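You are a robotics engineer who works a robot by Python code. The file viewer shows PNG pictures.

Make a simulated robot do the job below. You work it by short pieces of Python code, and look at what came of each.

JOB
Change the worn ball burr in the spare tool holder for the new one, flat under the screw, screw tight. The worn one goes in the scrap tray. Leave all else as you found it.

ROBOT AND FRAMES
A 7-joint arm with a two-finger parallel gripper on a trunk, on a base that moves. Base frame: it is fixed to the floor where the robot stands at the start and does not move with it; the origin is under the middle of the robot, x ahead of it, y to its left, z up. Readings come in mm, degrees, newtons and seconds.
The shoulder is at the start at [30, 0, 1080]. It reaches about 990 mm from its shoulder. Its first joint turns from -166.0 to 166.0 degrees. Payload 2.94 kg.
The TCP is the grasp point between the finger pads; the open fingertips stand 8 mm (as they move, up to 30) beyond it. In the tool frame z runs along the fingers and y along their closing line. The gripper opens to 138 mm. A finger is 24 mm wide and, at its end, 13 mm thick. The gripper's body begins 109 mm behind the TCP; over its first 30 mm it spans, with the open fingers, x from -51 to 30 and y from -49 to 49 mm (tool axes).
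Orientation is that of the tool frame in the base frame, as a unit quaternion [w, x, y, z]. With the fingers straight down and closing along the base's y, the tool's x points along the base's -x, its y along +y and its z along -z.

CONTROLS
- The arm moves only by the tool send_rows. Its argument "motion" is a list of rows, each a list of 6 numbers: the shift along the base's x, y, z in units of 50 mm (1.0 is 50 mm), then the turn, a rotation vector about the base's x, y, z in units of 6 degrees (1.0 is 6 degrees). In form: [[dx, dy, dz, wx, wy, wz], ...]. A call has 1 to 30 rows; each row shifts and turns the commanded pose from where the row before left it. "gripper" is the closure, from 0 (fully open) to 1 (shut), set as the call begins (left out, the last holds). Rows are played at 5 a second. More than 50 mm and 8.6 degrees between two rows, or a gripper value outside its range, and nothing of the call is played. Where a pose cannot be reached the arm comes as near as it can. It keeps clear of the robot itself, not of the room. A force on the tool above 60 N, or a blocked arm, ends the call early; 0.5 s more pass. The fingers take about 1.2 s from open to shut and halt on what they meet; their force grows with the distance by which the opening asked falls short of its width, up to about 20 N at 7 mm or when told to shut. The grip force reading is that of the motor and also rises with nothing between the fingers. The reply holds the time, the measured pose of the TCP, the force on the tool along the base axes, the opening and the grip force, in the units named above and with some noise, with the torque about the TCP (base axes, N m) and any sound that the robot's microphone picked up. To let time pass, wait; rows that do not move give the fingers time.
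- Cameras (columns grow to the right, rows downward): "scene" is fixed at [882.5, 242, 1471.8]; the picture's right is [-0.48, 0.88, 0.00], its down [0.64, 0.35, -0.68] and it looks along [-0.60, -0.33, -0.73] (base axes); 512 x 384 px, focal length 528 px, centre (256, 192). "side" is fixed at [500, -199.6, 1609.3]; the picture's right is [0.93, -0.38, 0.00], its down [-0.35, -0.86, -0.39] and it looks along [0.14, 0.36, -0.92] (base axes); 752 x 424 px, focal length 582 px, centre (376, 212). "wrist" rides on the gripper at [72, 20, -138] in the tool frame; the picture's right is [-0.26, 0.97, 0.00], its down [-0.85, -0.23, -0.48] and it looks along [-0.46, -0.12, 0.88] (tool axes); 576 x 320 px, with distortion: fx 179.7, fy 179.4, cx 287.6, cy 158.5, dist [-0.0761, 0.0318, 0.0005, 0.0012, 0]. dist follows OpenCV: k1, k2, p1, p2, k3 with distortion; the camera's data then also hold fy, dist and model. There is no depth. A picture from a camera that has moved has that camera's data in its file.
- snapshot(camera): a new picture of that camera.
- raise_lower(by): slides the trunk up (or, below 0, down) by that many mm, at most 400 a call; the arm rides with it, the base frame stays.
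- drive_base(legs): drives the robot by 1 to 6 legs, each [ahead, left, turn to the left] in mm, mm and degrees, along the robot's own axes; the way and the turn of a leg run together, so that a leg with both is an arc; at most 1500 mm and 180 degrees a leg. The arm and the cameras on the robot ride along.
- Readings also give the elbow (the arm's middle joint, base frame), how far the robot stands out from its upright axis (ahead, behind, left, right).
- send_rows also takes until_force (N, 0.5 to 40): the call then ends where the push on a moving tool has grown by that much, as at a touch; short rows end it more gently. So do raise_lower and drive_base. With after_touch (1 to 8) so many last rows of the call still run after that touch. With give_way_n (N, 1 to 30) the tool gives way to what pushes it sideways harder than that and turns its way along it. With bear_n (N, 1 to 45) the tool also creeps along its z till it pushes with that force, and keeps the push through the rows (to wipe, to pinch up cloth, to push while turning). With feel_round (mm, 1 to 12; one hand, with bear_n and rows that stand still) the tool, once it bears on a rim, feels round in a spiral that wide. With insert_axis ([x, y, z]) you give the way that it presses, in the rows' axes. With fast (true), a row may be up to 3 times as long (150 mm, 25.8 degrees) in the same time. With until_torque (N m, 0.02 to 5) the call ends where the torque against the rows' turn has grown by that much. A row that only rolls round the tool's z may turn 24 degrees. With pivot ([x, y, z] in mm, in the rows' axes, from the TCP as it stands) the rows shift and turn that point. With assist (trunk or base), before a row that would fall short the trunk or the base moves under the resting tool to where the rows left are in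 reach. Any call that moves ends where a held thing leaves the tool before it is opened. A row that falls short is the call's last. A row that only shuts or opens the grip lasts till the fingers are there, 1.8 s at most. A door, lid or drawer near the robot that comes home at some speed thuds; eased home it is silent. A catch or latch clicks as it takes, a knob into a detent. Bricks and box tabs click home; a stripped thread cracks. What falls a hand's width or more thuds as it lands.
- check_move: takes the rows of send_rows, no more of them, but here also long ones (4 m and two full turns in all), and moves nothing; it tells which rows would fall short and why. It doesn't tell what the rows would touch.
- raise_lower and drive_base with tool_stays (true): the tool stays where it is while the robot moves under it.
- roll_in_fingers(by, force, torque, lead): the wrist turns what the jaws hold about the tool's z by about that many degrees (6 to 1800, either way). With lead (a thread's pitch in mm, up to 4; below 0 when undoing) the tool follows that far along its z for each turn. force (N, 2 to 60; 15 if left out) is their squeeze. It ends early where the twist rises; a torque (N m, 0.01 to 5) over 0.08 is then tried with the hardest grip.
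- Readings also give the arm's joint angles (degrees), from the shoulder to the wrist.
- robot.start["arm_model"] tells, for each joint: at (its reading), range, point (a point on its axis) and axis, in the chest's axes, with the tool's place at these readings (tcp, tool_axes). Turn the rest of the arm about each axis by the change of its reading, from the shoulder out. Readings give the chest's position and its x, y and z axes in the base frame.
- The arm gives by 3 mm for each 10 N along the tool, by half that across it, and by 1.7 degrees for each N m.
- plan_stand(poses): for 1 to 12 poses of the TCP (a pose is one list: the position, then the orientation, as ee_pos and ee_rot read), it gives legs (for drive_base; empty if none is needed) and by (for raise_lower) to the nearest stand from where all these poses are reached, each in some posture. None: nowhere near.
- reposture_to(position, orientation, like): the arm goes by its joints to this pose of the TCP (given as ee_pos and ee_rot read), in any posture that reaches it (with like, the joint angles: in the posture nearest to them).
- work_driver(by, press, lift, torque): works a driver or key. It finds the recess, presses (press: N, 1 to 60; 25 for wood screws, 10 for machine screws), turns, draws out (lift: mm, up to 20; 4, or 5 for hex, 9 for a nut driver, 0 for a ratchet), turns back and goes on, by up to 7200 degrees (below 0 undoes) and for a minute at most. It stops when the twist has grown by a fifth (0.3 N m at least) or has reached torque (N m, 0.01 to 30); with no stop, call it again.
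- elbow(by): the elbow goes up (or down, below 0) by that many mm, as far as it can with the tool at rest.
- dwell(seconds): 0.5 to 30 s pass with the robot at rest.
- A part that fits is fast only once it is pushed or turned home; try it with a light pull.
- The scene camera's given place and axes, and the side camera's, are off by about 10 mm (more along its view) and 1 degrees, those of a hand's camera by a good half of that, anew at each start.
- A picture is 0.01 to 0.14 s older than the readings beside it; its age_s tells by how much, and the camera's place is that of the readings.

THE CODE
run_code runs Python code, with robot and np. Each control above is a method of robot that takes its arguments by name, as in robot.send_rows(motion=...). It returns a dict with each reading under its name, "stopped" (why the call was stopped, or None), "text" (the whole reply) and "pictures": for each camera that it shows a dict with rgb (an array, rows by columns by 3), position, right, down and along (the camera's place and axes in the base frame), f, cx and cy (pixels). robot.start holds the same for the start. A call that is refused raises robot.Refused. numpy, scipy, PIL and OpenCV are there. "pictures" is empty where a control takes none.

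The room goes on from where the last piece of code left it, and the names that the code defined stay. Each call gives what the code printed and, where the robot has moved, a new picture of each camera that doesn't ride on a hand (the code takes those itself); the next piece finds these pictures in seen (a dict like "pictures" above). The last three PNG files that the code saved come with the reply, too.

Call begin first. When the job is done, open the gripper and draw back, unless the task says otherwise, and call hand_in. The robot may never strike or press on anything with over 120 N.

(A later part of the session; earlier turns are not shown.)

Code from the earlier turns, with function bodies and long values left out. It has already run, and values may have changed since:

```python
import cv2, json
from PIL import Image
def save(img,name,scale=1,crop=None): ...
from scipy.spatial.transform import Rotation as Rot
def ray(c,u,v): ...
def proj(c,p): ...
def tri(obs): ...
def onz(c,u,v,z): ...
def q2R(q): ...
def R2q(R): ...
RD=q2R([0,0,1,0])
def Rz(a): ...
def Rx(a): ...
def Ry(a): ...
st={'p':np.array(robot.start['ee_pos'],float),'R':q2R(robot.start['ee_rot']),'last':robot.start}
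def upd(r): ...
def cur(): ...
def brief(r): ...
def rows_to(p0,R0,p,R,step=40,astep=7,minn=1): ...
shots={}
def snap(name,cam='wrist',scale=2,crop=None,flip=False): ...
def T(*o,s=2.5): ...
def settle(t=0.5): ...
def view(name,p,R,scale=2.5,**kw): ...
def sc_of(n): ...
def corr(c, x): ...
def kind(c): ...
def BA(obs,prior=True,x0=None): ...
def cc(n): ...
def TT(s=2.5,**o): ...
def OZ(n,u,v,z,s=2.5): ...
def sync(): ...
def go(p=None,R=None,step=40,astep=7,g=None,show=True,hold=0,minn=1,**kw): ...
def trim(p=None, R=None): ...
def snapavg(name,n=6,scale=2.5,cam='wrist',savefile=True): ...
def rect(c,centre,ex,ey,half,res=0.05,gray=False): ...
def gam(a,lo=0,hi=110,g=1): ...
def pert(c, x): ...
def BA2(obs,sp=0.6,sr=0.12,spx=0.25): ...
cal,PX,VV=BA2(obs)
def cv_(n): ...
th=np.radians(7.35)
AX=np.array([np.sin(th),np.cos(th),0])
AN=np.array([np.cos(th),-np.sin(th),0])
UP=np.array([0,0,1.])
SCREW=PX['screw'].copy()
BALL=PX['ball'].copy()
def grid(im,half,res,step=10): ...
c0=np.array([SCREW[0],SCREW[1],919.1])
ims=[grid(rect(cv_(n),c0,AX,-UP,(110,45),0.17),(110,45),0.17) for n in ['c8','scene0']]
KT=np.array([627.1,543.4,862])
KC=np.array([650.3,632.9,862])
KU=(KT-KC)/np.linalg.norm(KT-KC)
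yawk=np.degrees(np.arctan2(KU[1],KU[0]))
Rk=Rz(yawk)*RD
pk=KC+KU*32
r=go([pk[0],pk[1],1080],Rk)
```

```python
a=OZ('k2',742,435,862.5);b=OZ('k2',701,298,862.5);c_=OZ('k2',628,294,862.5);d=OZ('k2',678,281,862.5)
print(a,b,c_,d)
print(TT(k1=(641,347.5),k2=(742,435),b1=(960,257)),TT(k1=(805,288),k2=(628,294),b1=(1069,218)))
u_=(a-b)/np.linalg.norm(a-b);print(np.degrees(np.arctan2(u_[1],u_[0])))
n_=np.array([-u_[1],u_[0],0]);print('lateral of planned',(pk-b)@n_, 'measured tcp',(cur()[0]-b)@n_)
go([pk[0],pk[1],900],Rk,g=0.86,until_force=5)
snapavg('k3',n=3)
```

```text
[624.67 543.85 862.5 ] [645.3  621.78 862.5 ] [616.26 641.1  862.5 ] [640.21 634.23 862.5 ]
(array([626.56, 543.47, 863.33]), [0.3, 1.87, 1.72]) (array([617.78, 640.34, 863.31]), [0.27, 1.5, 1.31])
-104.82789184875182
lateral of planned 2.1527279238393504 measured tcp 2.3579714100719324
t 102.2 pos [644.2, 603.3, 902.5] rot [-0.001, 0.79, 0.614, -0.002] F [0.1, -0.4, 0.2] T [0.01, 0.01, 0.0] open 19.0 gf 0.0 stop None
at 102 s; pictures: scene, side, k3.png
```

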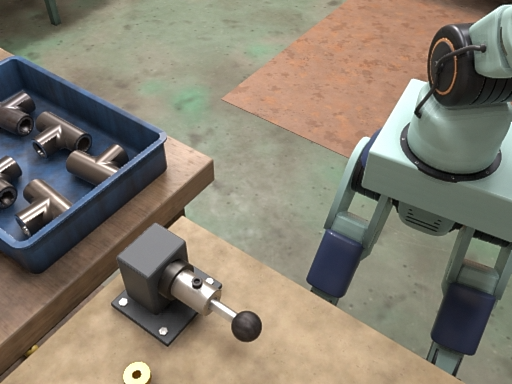

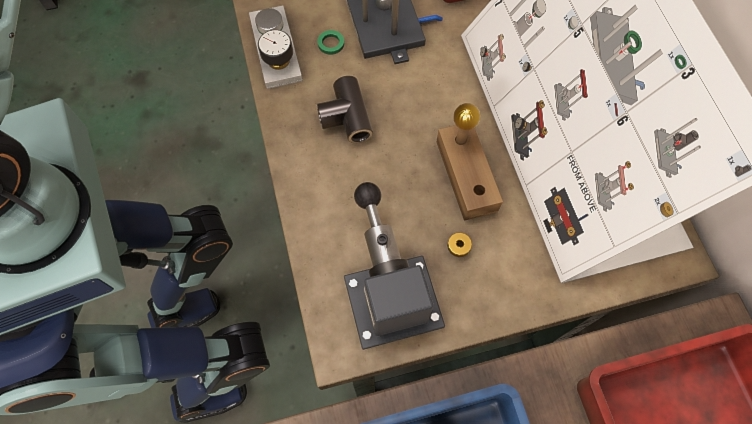

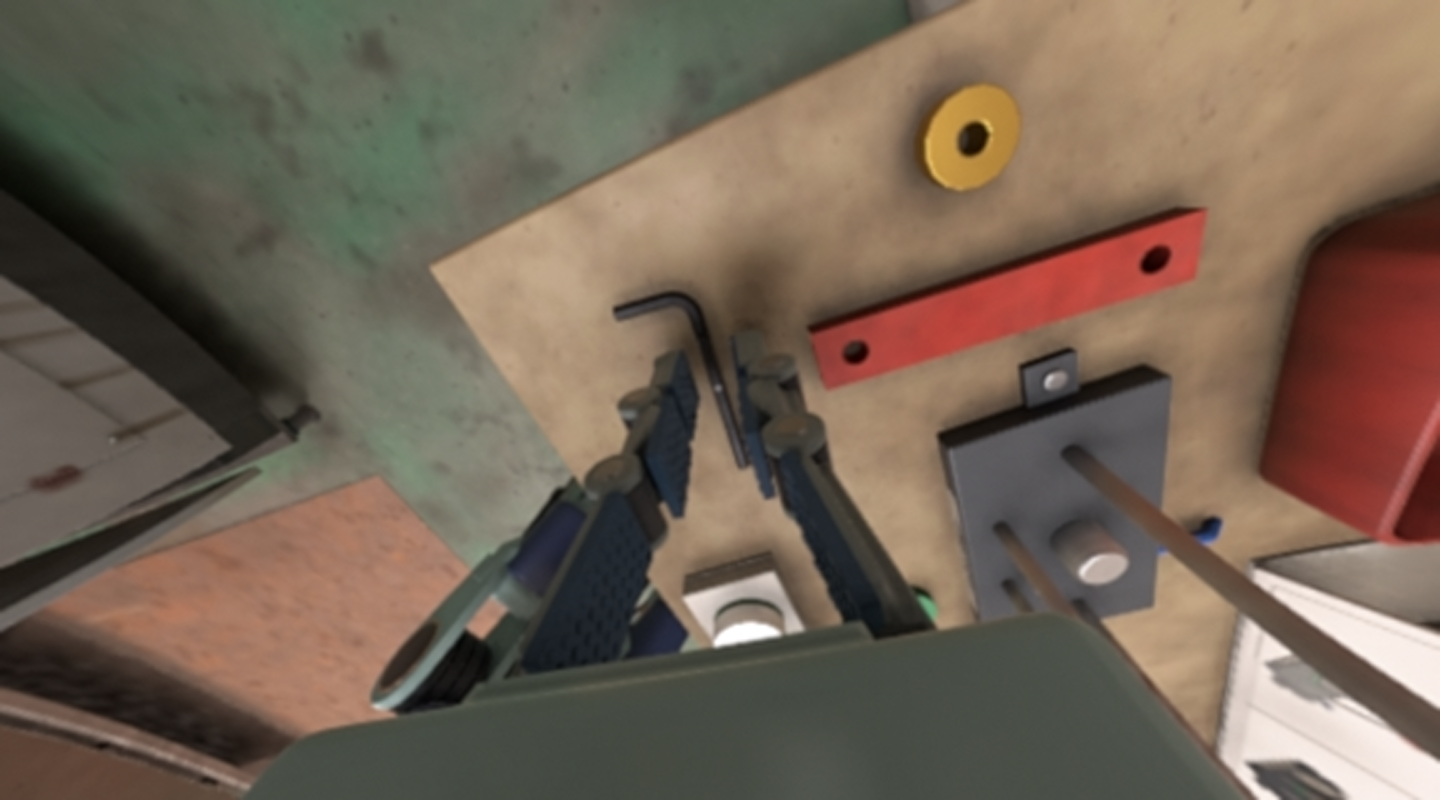

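```python
p=st['p']-n_*2.2
go(p,Rk,show=False)
r=go([p[0],p[1],875],Rk,step=1.5,until_force=3)
print(r['text'])
r=settle();brief(r)
snapavg('k4',n=3)
```

```text
!! stopped in row 11: the force on the tool changed by as much as was asked; the commanded pose now lies on the row's line, as far along as the tool got []
t 105.5 pos [641.0, 601.0, 889.3] rot [-0.001, 0.79, 0.614, -0.002] F [-0.6, -0.2, -0.6] T [0.01, 0.01, 0.0] open 19.0 gf 0.1 stop stopped in row 11: the force on the tool changed by as much as was asked; the commanded pose now lies on the row's line, as far along as the tool got
time: 105.5
ee_pos: [641.0, 601.0, 889.3]
ee_rot: [-0.001, 0.79, 0.614, -0.002]
wrist_force: [-0.6, -0.2, -0.6]
ft_torque: [0.01, 0.01, 0.0]
opening: 19.0
gripper_force: 0.1
joint angles: [-37.6, 42.6, 4.2, 80.5, -3.3, 57.1, 146.8]
elbow: [410.3, 391.1, 1325.5]
joints allow a turn about the tool's z of: [60.0, -350.0]
trunk travel left (down, up): [-301.0, 153.0]
robot x, y, heading: [172.3, 227.3, -0.0]
stands out: [531.0, 283.0, 465.0, 283.0]
chest position: [167.6, 226.2, 1080.5]
chest axes: [[1.0, 0.0015, 0.0], [-0.0015, 1.0, 0.0], [0.0, 0.0, 1.0]]
stops so far: 1
stopped in row 11: the force on the tool changed by as much as was asked; the commanded pose now lies on the row's line, as far along as the tool got
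t 106.0 pos [641.0, 601.0, 889.3] rot [-0.001, 0.79, 0.614, -0.002] F [0.6, 0.4, 0.1] T [0.0, 0.0, 0.03] open 19.0 gf 0.0 stop None
at 106 s; pictures: scene, side, k4.png
```

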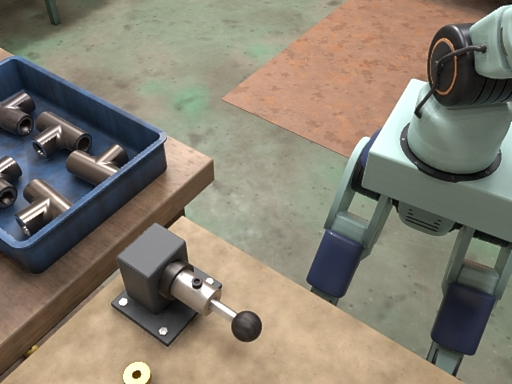

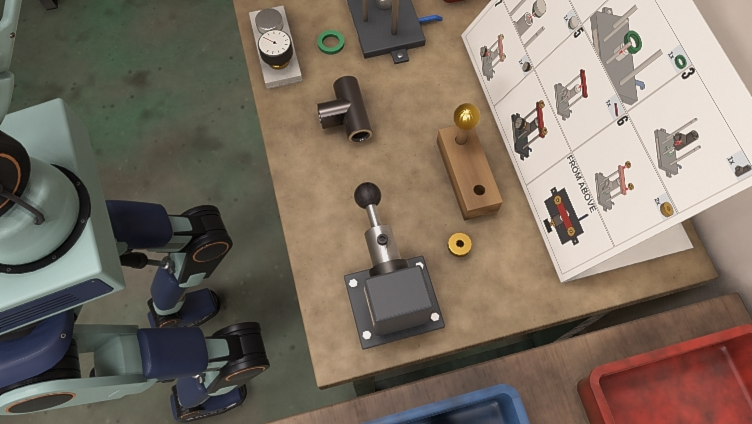

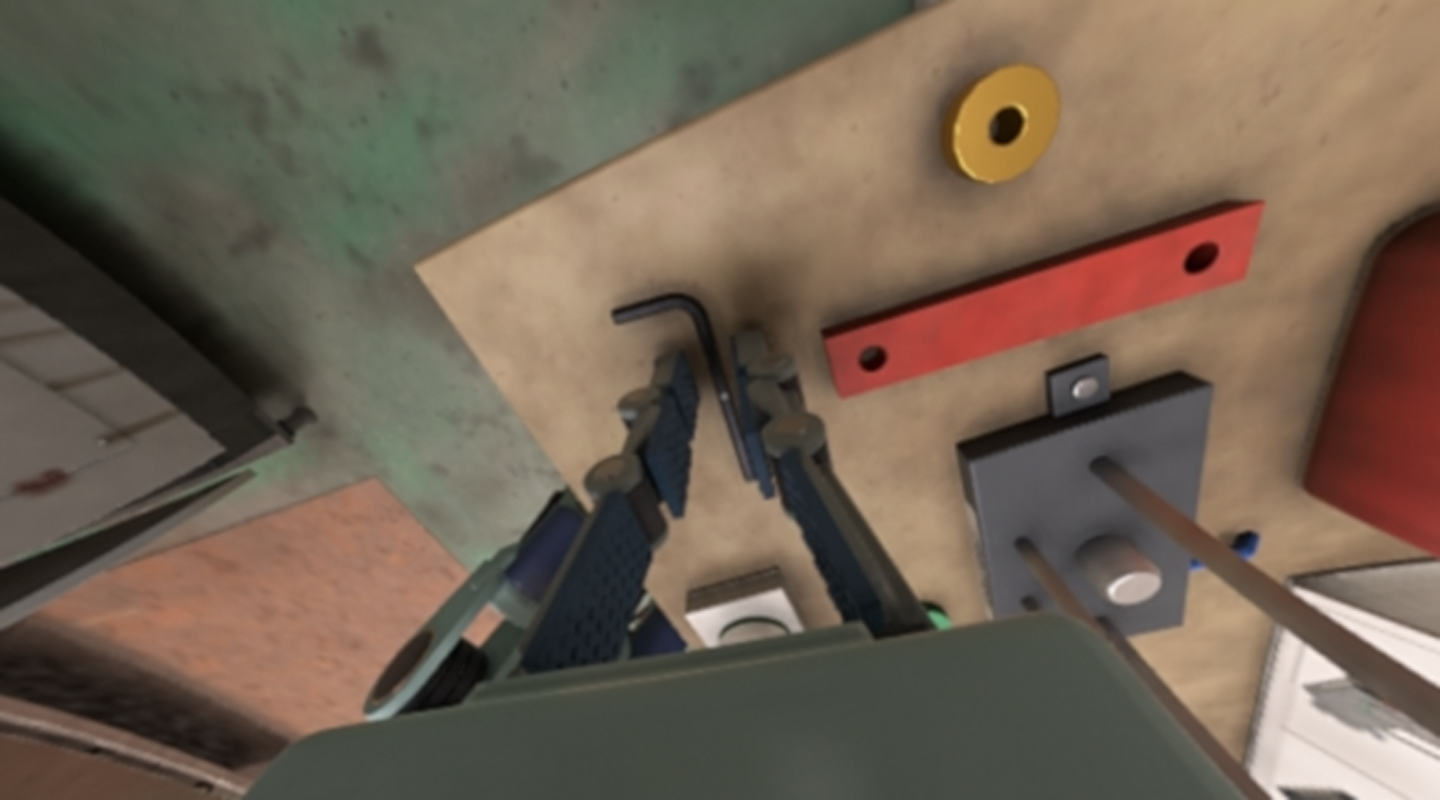

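```python
r=go(g=1.0,hold=5)
snapavg('k5',n=3)
r=go(st['p']+[0,0,15],step=3)
r=settle();brief(r)
snapavg('k6',n=3)
save(np.hstack([shots[n]['rgb'][100:210,225:325] for n in ['k4','k5','k6']]),'kk.png',5)
```

```text
t 107.5 pos [639.6, 601.5, 891.6] rot [-0.001, 0.79, 0.614, -0.001] F [-0.8, -0.3, 3.4] T [0.01, 0.03, -0.03] open 3.9 gf 17.3 stop None
!! stopped in row 3: the held thing left the tool; the commanded pose is now the measured one []
t 108.5 pos [640.5, 601.5, 892.4] rot [-0.001, 0.79, 0.614, -0.002] F [-0.3, -0.7, -0.1] T [-0.03, 0.0, 0.01] open 0.0 gf 16.2 stop stopped in row 3: the held thing left the tool; the commanded pose is now the measured one
t 109.0 pos [640.5, 601.5, 892.4] rot [-0.001, 0.79, 0.614, -0.002] F [-0.3, 0.1, 0.0] T [0.03, 0.01, 0.01] open 0.0 gf 16.4 stop None
at 109 s; pictures: scene, side, k5.png, k6.png, kk.png
```

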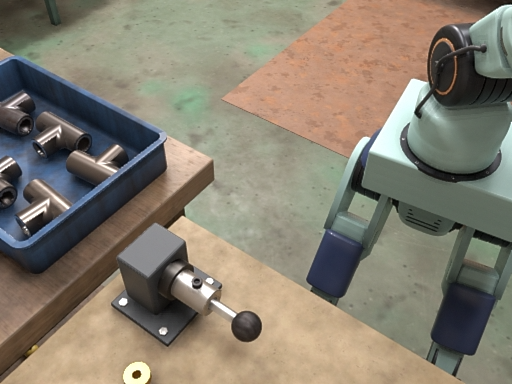

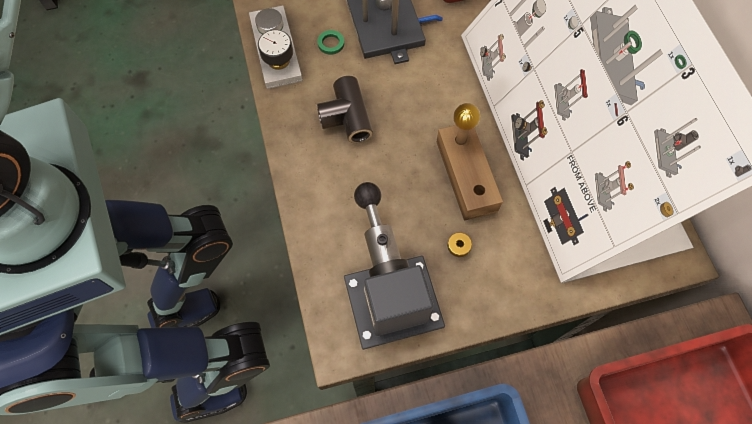

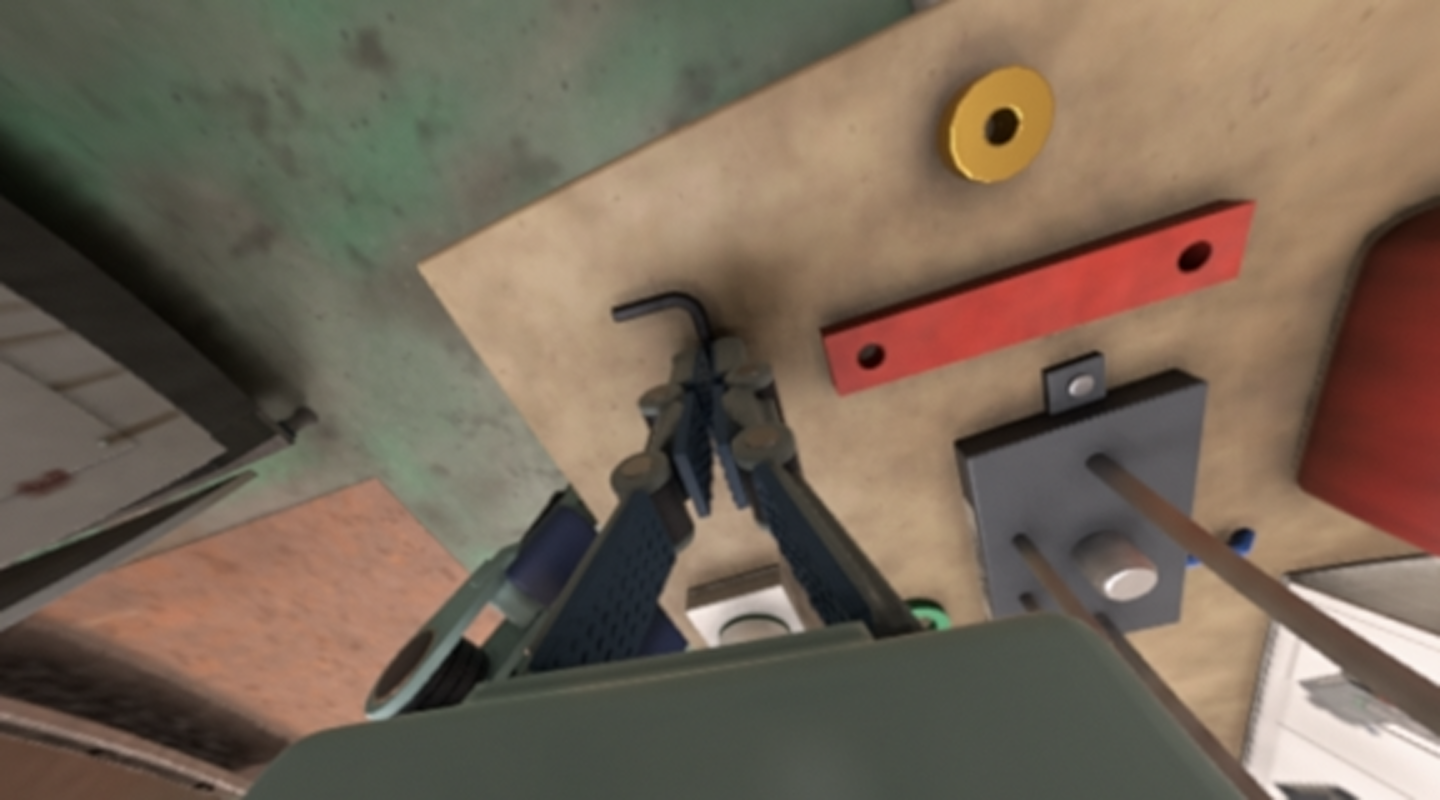

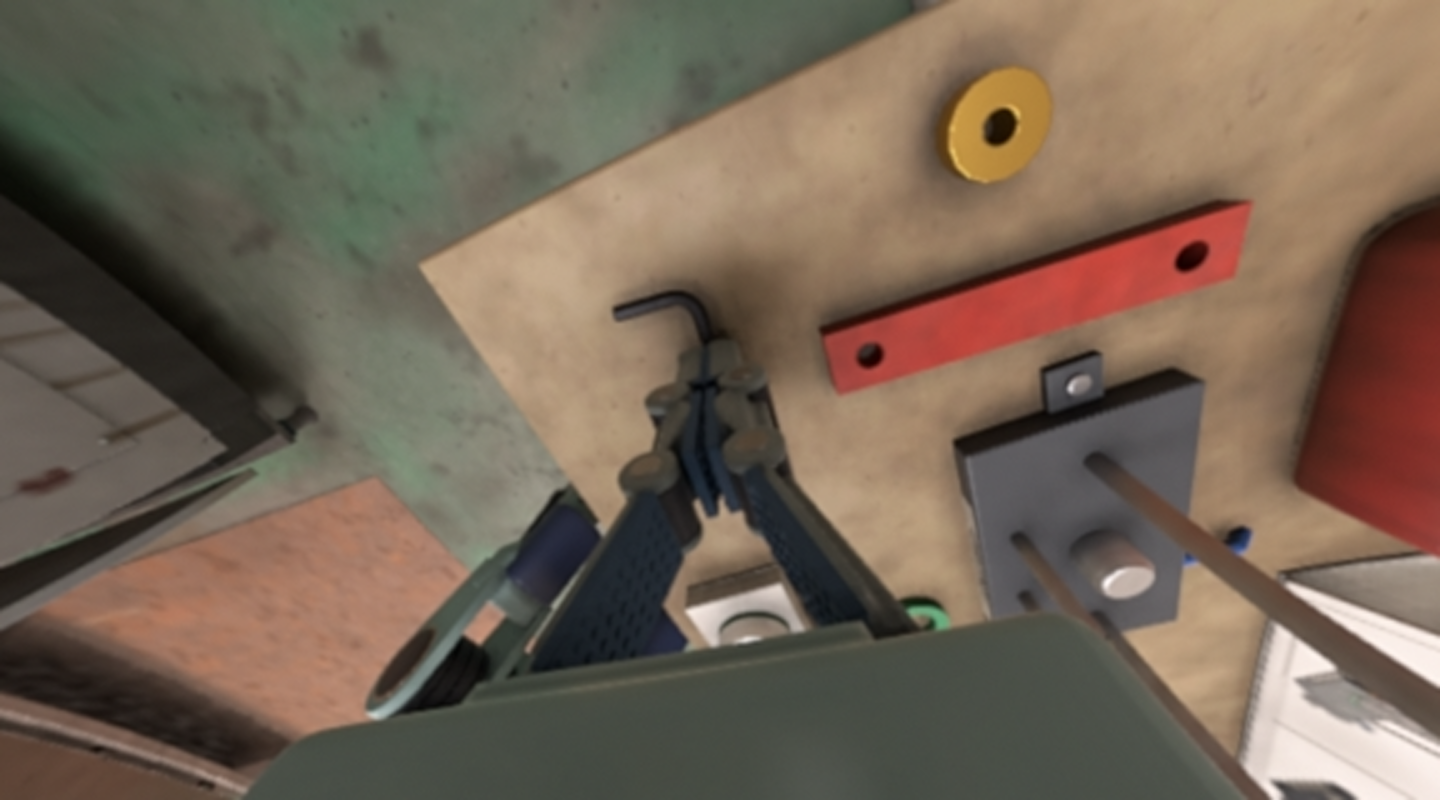

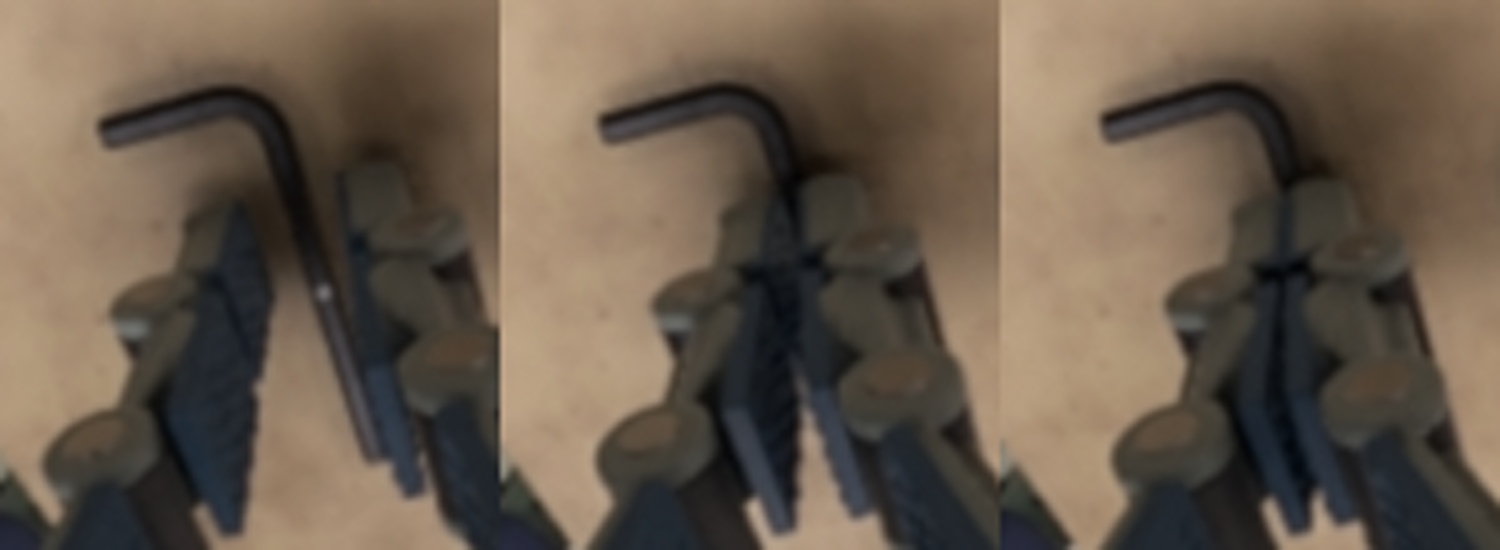

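```python
sync()
def F(r=None):
    r=r or st['last']
    return np.array(r.get('mean force',r['wrist_force']))
r=go(st['p']+[0,0,4],g=0.89,hold=3);
r=go(st['p']+[0,0,-12],step=1,until_force=4)
r=settle();print(cur()[0],F())
r=go(st['p']+[0,0,-2],hold=3);print(cur()[0],F())
snapavg('k7',n=2)
```

```text
t 109.9 pos [639.7, 600.2, 896.3] rot [-0.001, 0.79, 0.614, -0.002] F [1.0, -0.2, -0.1] T [0.0, -0.02, -0.02] open 15.0 gf 0.2 stop None
!! stopped in row 11: the force on the tool changed by as much as was asked; the commanded pose now lies on the row's line, as far along as the tool got []
t 112.6 pos [642.0, 600.6, 888.6] rot [-0.001, 0.79, 0.614, -0.001] F [0.4, 1.3, 0.6] T [0.0, -0.04, 0.01] open 15.0 gf 0.0 stop stopped in row 11: the force on the tool changed by as much as was asked; the commanded pose now lies on the row's line, as far along as the tool got
[641.9 600.6 888.6] [-0.25  0.29  0.66]
t 114.0 pos [642.0, 600.5, 888.5] rot [-0.001, 0.79, 0.614, -0.001] F [0.1, -0.1, 3.0] T [-0.01, 0.02, -0.03] open 15.0 gf 0.1 stop None
[642.  600.5 888.5] [-0.18 -0.16  4.13]
at 114 s; pictures: scene, side, k7.png
```

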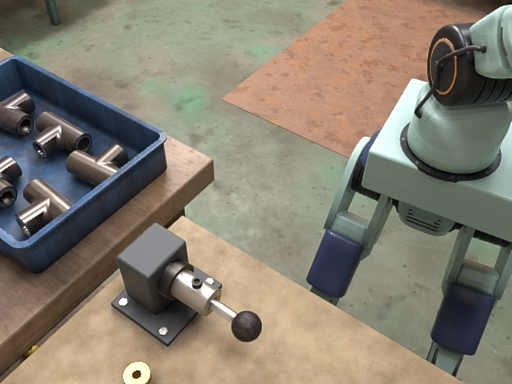

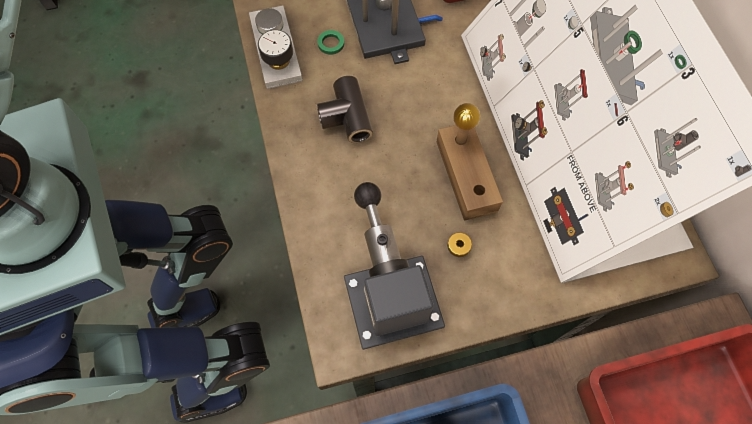

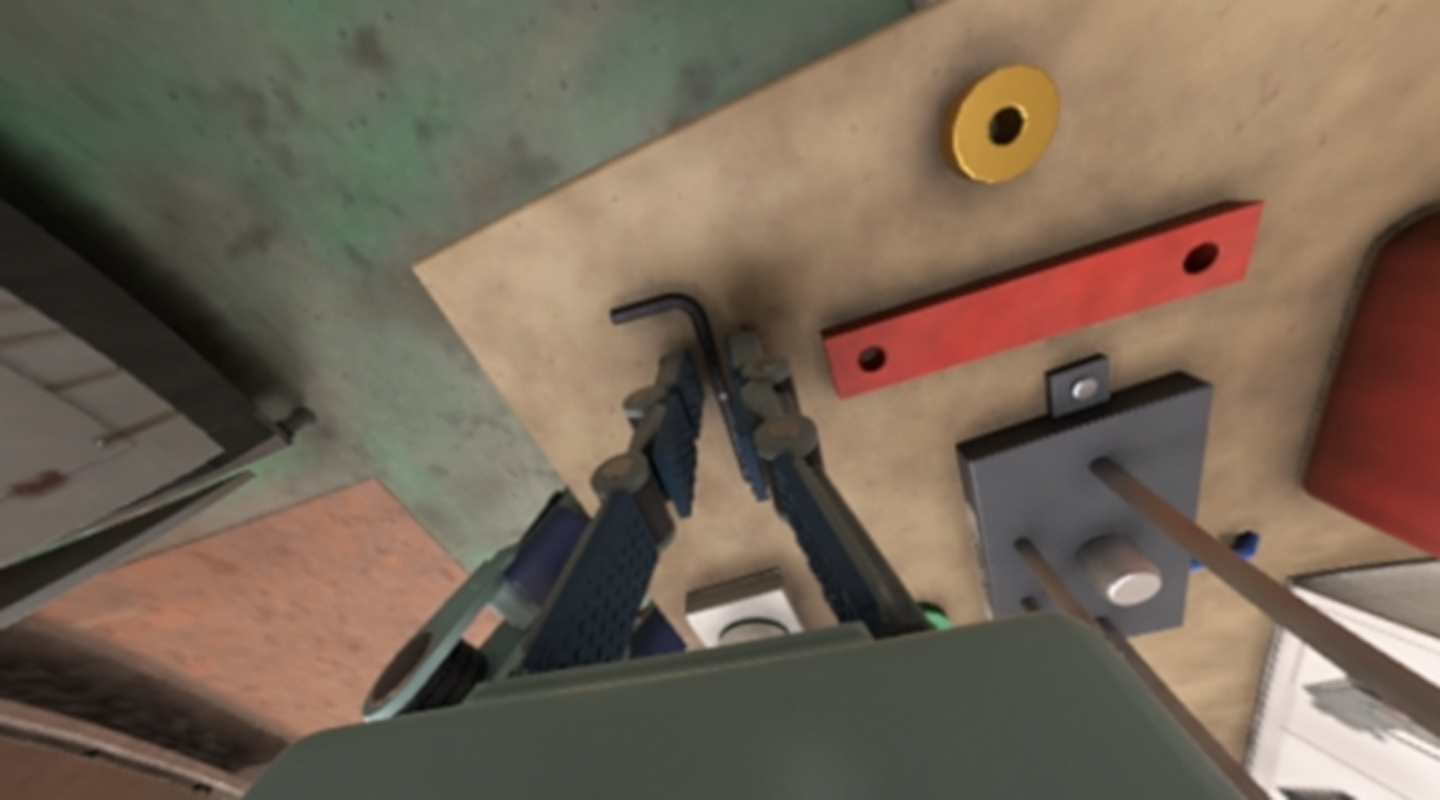

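```python
r=go(st['p']+[0,0,-1],hold=3,show=False);print(cur()[0],F())
for g in [0.93,0.96,1.0]:
    r=go(g=g,hold=4,show=False);print(g,cur()[0],F(),r['opening'],r['gripper_force'])
    snapavg('k8_%d'%(g*100),n=3,savefile=False)
save(np.hstack([shots[n]['rgb'][100:210,235:315] for n in ['k8_93','k8_96','k8_100']]),'kk.png',6)
```

```text
[642.  600.5 888.5] [-0.39 -0.21  5.58]
0.93 [639.3 600.7 888. ] [-0.05 -0.15  4.64] 8.4 0.1
0.96 [639.2 601.1 887.9] [ 0.13 -0.63  4.02] 7.5 10.8
1.0 [639.2 601.1 887.9] [-0.08 -0.25  3.99] 7.5 11.1
at 124 s; pictures: scene, side, kk.png
```

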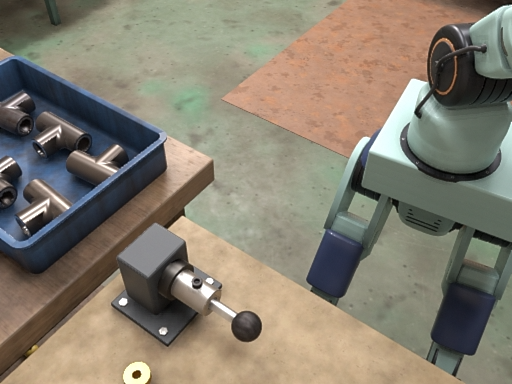

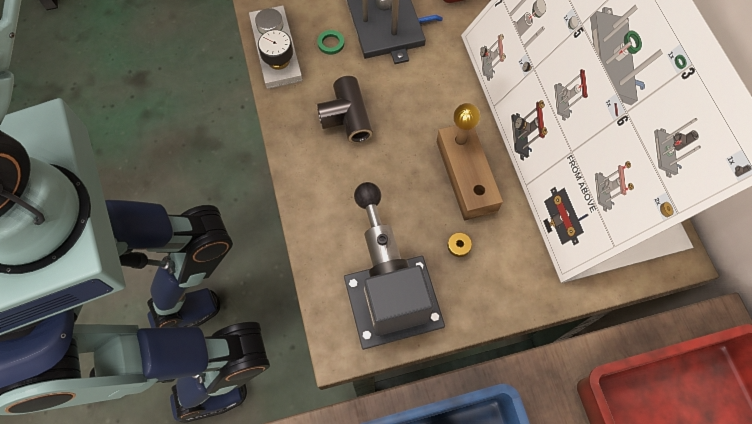

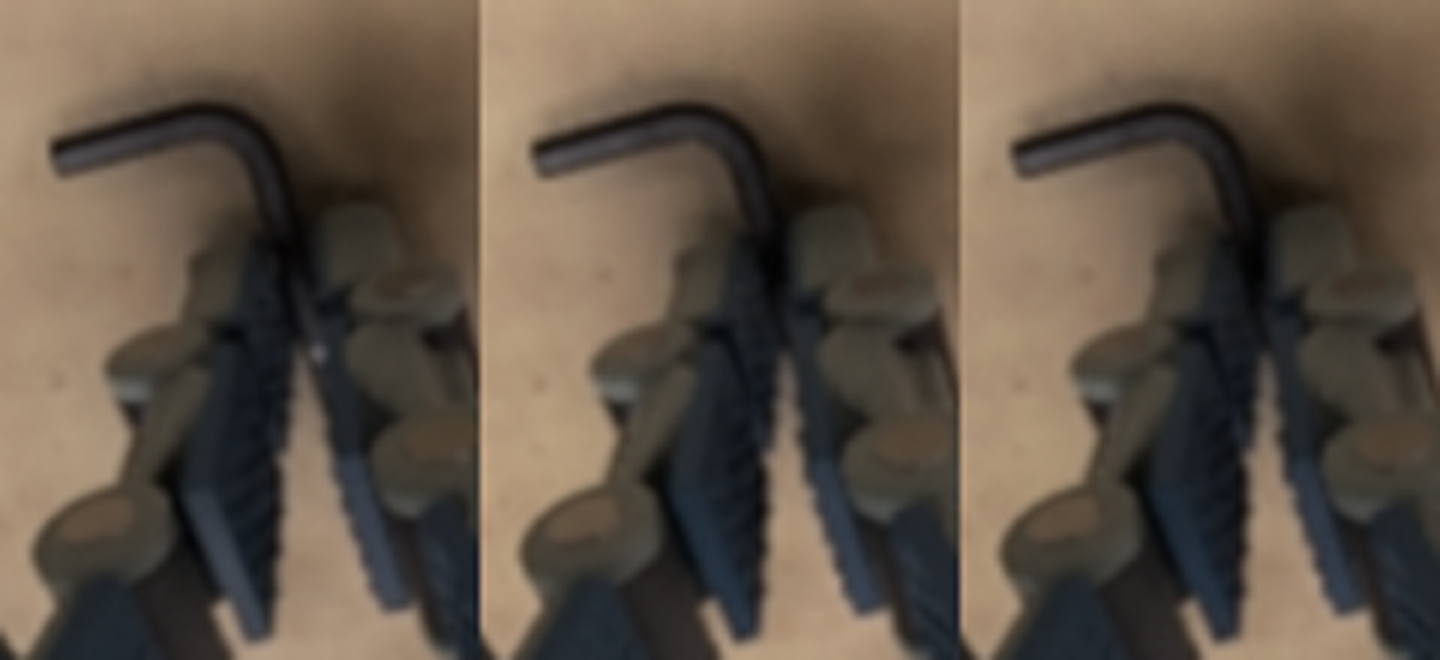

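```python
r=go(st['p']+[0,0,3],step=1,hold=2,g=1.0);print(F())
r=go(st['p']+[0,0,12],step=2,hold=2)
r=settle();brief(r)
snapavg('k9',n=4)
save(np.hstack([shots[n]['rgb'][100:210,235:315] for n in ['k8_100','k9']]),'kk.png',7)
```

```text
t 125.1 pos [640.3, 601.7, 888.7] rot [0.0, 0.79, 0.613, -0.001] F [-0.2, 0.0, -0.7] T [-0.02, -0.04, -0.01] open 7.5 gf 11.0 stop None
[ 0.06  0.54 -0.51]
t 127.0 pos [640.9, 600.4, 901.1] rot [0.0, 0.79, 0.613, -0.001] F [0.2, 0.4, 0.3] T [0.01, -0.02, 0.03] open 7.5 gf 11.1 stop None
t 127.5 pos [641.0, 600.5, 901.2] rot [0.0, 0.79, 0.613, -0.001] F [-0.3, 0.0, 0.6] T [0.0, 0.01, -0.01] open 7.5 gf 11.1 stop None
at 128 s; pictures: scene, side, k9.png, kk.png
```

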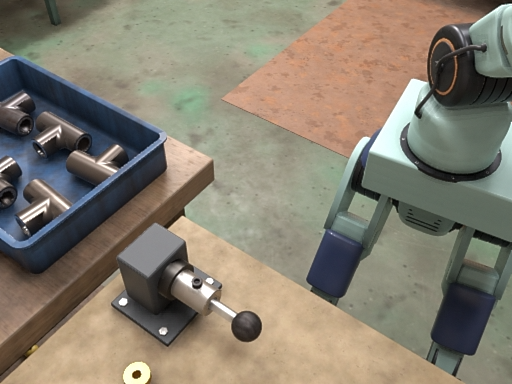

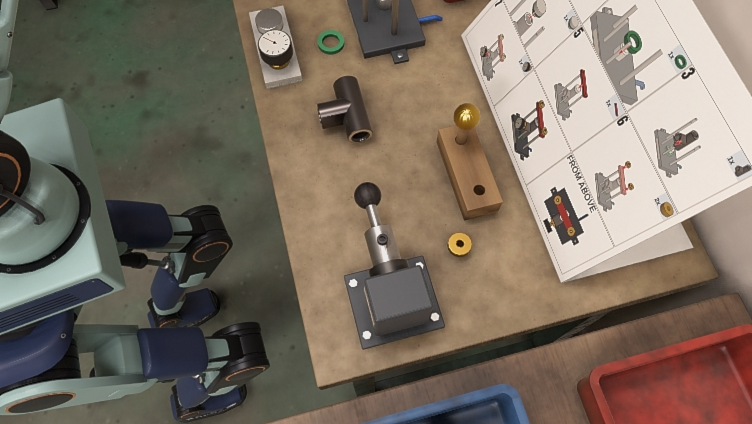

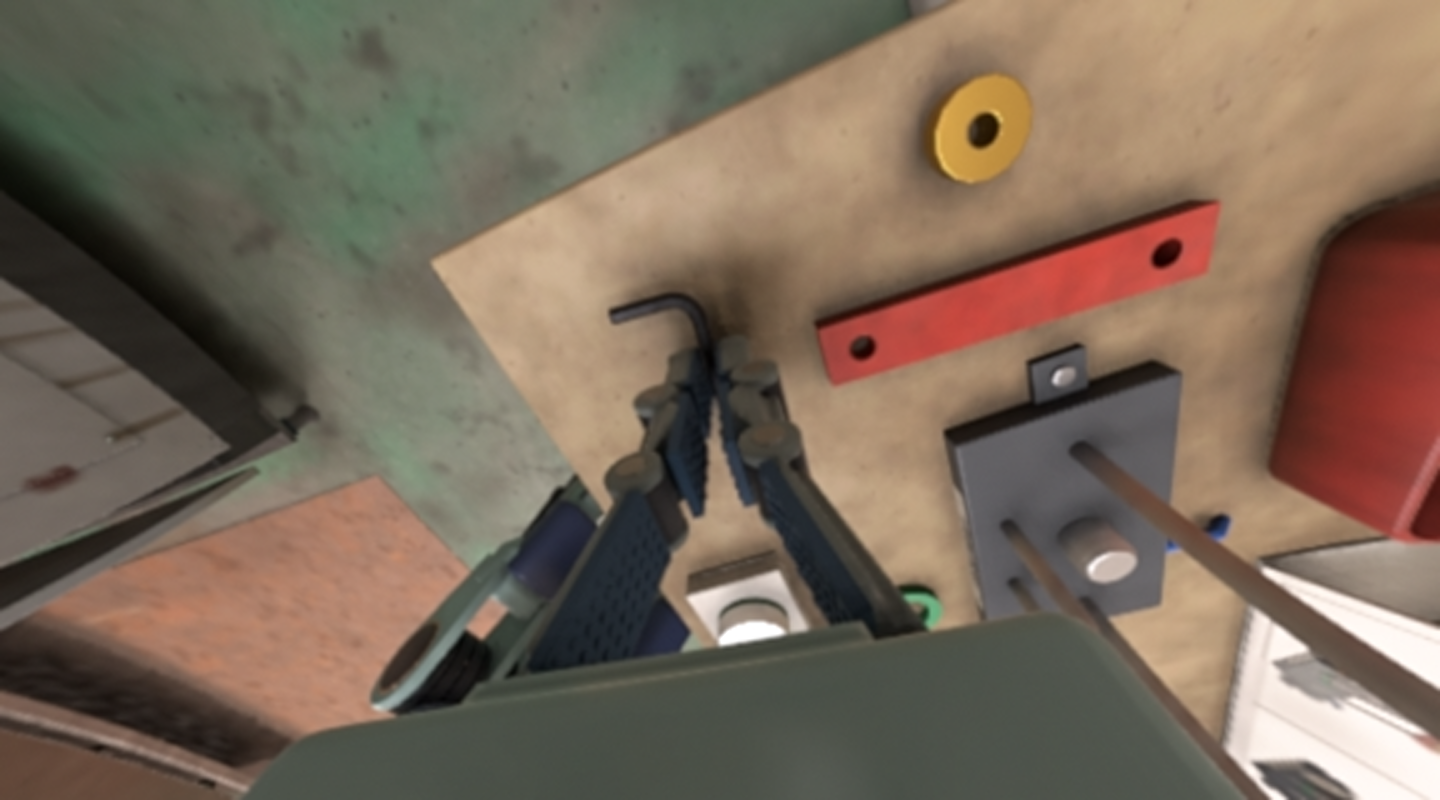

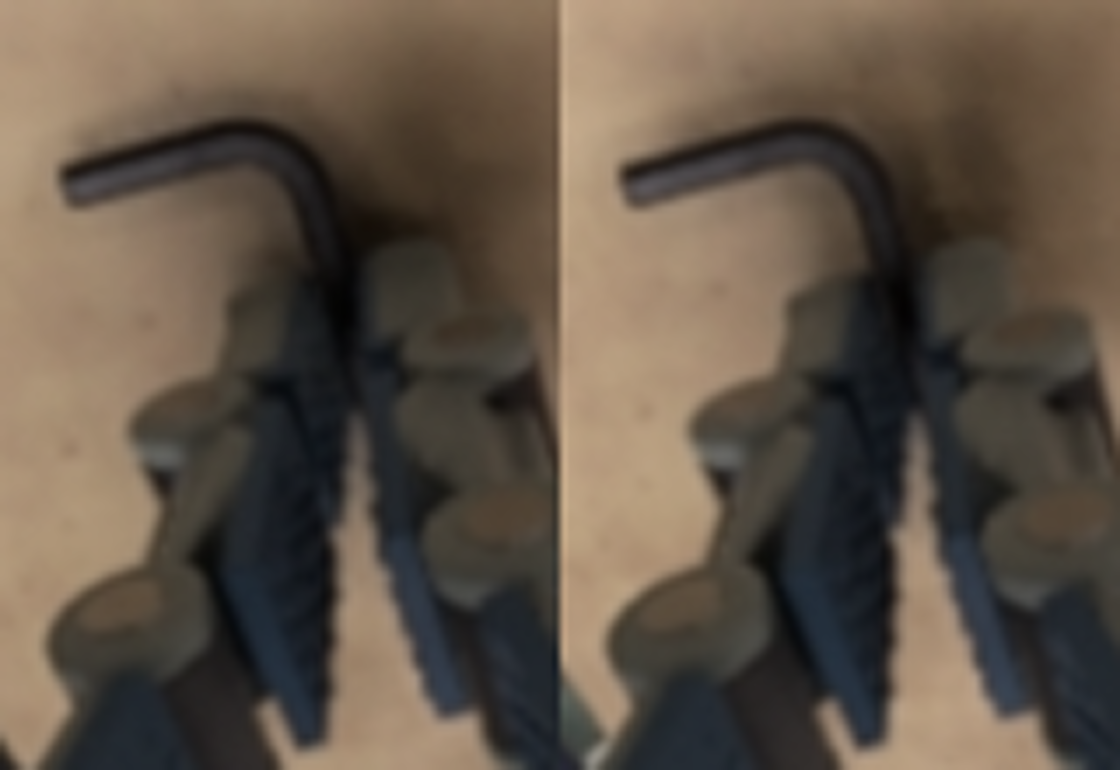

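```python
def toolcam(n):
    c=cc(n);p,R=c['ee'];d=dict(c)
    d['position']=R.inv().apply(c['position']-p)
    for k in ['right','down','along']: d[k]=R.inv().apply(c[k])
    return d
tc=toolcam('k9');print(tc['position'],tc['right'],tc['down'],tc['along'])
def zc(u,v,s,x0,y0): return (x0+(u+.5)/s-.5,y0+(v+.5)/s-.5)
for nm,(u,v) in dict(tip=(626-560,189),mid=(760-560,148),long=(878-560,240)).items():
    print(nm,onz(tc,*zc(u,v,7,235,100),26.5))
go([st['p'][0]-30,st['p'][1]-10,1080],step=20)
TIP=onz(tc,*zc(66,189,7,235,100),26.5)
def Rins(uaz):
    x=-np.array([np.cos(np.radians(uaz)),np.sin(np.radians(uaz)),0]);y=UP;return Rot.from_matrix(np.c_[x,y,np.cross(x,y)])
for uaz in [-127.35,-187.35]:
    R=Rins(uaz);p=SCREW+[0,0,20]-R.apply(TIP)
    print(uaz,p,R2q(R))
    print(robot.plan_stand(poses=[list(map(float,p))+R2q(R),list(map(float,p+[0,0,-25]))+R2q(R),list(map(float,p+[0,0,80]))+R2q(R)])['text'])
```

```text
[  73.4    21.31 -143.28] [-0.27  0.96 -0.  ] [-0.85 -0.24 -0.47] [-0.45 -0.13  0.88]
tip [ 32.41 -34.33  26.5 ]
mid [ 32.74 -14.24  26.5 ]
long [15.35 -2.46 26.5 ]
t 130.0 pos [611.4, 591.6, 1080.5] rot [0.0, 0.79, 0.613, -0.001] F [0.1, 0.1, 0.4] T [-0.01, 0.0, 0.0] open 7.5 gf 10.6 stop None
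-127.35 [554.06  18.35 999.12] [0.6337748715044641, 0.6337748715044641, 0.3135752098771523, 0.3135752098771523]
legs: [[-150.0, 0.0, 0.0]]
by: 0.0
-187.35 [566.03  58.47 999.12] [0.7056527439416603, 0.7056527439416603, -0.045323338001581115, -0.045323338001581115]
legs: []
by: 0.0
at 130 s; pictures: scene, side
```

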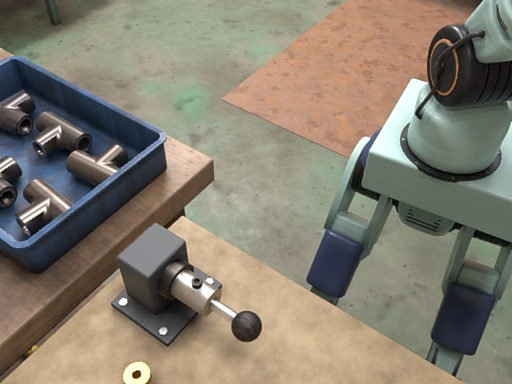

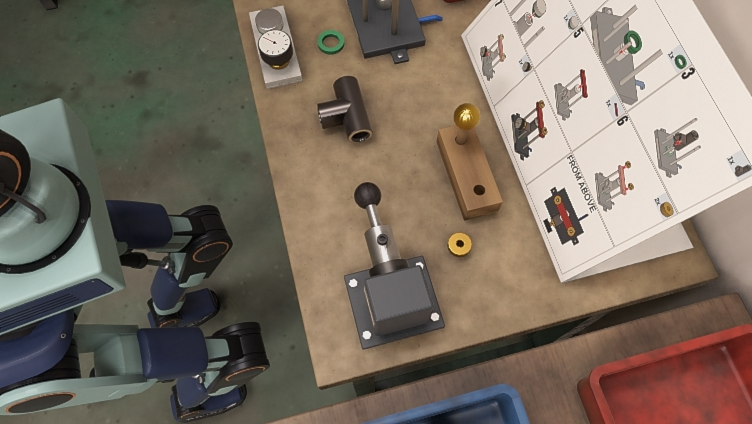

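```python
r=go([640,380,1100],step=25,show=False)
r=go([630,150,1080],step=25);print(r['joint angles'])
r=upd(robot.drive_base(legs=[[-150,0,0]],tool_stays=True));print(r['text']);sync()
R=Rins(-127.35);p=SCREW+[0,0,70]-R.apply(TIP)
print(robot.check_move(motion=rows_to(st['p'],st['R'],p,R,25,5)+[[0,0,-1.5,0,0,0]])['text'])
```

```text
t 134.7 pos [629.9, 150.3, 1079.6] rot [-0.001, 0.789, 0.614, -0.001] F [0.0, 0.6, -0.5] T [0.02, 0.02, 0.04] open 7.5 gf 10.7 stop None
[-2.6, 10.1, -14.5, 98.7, 2.7, 71.7, 91.9]
time: 138.2
ee_pos: [629.9, 149.3, 1079.9]
ee_rot: [0.0, 0.789, 0.614, -0.002]
wrist_force: [1.0, 0.0, 0.8]
ft_torque: [-0.03, -0.03, -0.01]
opening: 7.5
gripper_force: 10.6
joint angles: [0.3, 35.4, -13.2, 61.4, 7.5, 84.1, 92.5]
elbow: [283.2, 216.9, 1356.4]
trunk travel left (down, up): [-301.0, 153.0]
robot x, y, heading: [18.5, 225.7, 0.4]
stands out: [669.0, 283.0, 283.0, 283.0]
chest position: [19.0, 224.1, 1081.1]
chest axes: [[1.0, 0.0015, -0.0003], [-0.0015, 1.0, 0.0001], [0.0003, -0.0001, 1.0]]
stops so far: 1
every row is in reach
at 138 s; pictures: scene, side
```

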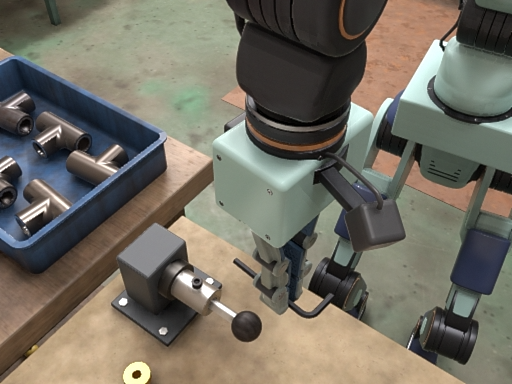

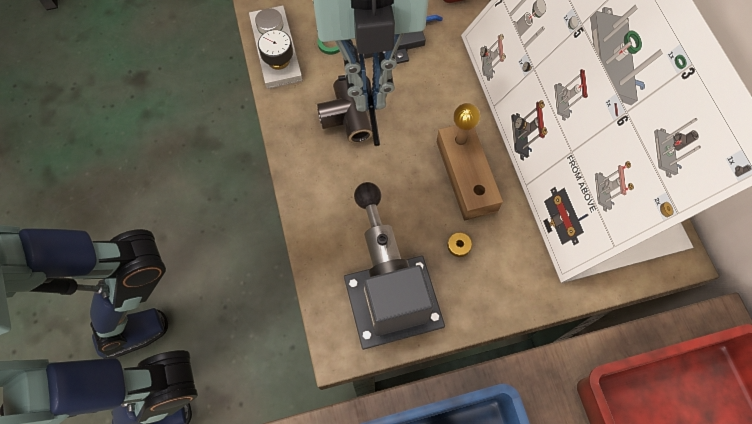

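```python
r=go(p,R,step=20,astep=4);print(r['text'])
settle();snapavg('i1',n=3)
```

```text
t 143.6 pos [552.4, 17.2, 1048.5] rot [0.635, 0.633, 0.312, 0.314] F [-0.3, -0.3, -0.5] T [-0.01, 0.02, -0.01] open 7.5 gf 11.3 stop None
time: 143.6
ee_pos: [552.4, 17.2, 1048.5]
ee_rot: [0.635, 0.633, 0.312, 0.314]
wrist_force: [-0.3, -0.3, -0.5]
ft_torque: [-0.01, 0.02, -0.01]
opening: 7.5
gripper_force: 11.3
joint angles: [-58.6, 77.5, -77.8, 142.6, 18.6, -48.0, 156.2]
elbow: [262.0, 509.7, 1151.1]
joints allow a turn about the tool's z of: [80.0, -360.0]
trunk travel left (down, up): [-301.0, 153.0]
robot x, y, heading: [18.5, 225.7, 0.4]
stands out: [562.0, 283.0, 354.0, 283.0]
chest position: [17.6, 225.3, 1081.2]
chest axes: [[1.0, 0.0015, 0.0], [-0.0015, 1.0, 0.0], [0.0, 0.0, 1.0]]
stops so far: 1
at 144 s; pictures: scene, side, i1.png
```

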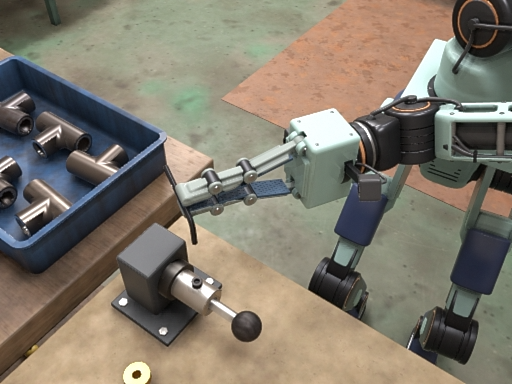

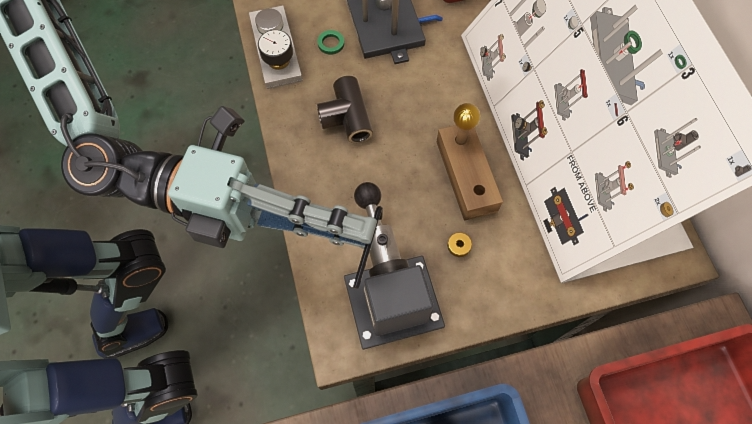

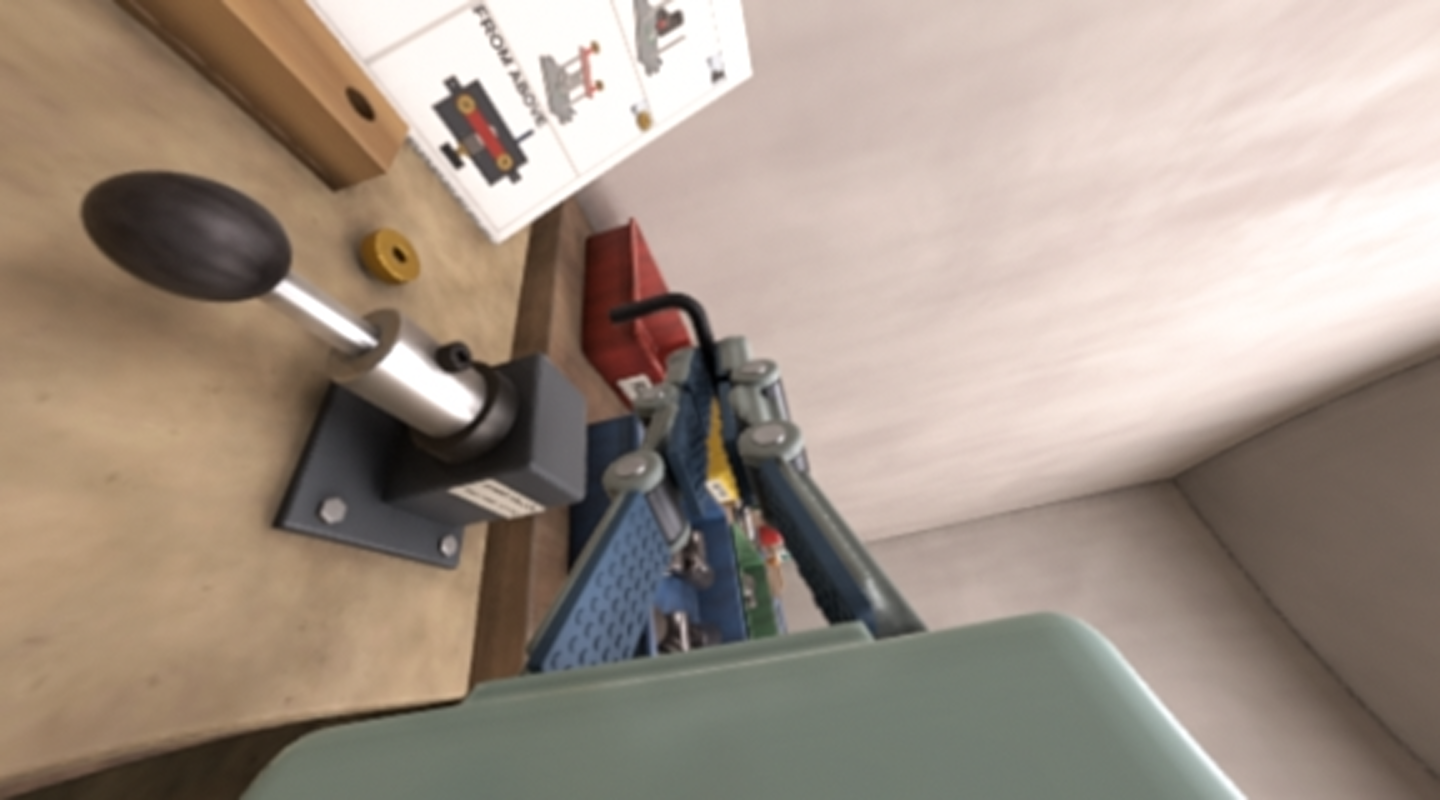

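```python
def vview(c,centre,half=(18,28),res=0.07,step=5):
    d=np.array(centre)-c['position'];d/=np.linalg.norm(d)
    ex=np.cross(d,UP);ex/=np.linalg.norm(ex); ey=np.cross(d,ex)
    return grid(rect(c,centre,ex,ey,half,res),half,res,step),ex,ey
def three(tag,centre,half=(18,28),res=0.08,n=4,gain=1.0):
    ims=[]
    for cam in ['wrist','scene','side']:
        c=snapavg(tag+cam,n=n,cam=cam,savefile=False);c=cc(c)
        c['rgbf']=255*(c['rgbf']/255)**(1/gain)
        im,ex,ey=vview(c,centre,half,res);ims.append(im);print(cam,'ex',ex,'ey',ey)
    Image.fromarray(np.hstack(ims)).save('three.png')
RI=Rins(-127.35)
r=go(SCREW+[0,0,7]-RI.apply(TIP),RI,step=5,until_force=4);print(r['joint angles'])
settle()
three('i2',SCREW+[0,0,10],gain=1.5)
```

```text
t 147.1 pos [551.5, 15.8, 986.6] rot [0.635, 0.633, 0.313, 0.313] F [-0.9, -1.0, -0.3] T [0.0, -0.01, 0.02] open 7.5 gf 11.0 stop None
[-54.4, 80.2, -65.4, 140.1, 32.1, -52.7, 150.2]
wrist ex [-0.76 -0.65  0.  ] ey [-0.19  0.22 -0.96]
scene ex [-0.64  0.77  0.  ] ey [ 0.63  0.52 -0.57]
side ex [ 0.92 -0.39  0.  ] ey [-0.37 -0.86 -0.35]
at 148 s; pictures: scene, side, three.png
```

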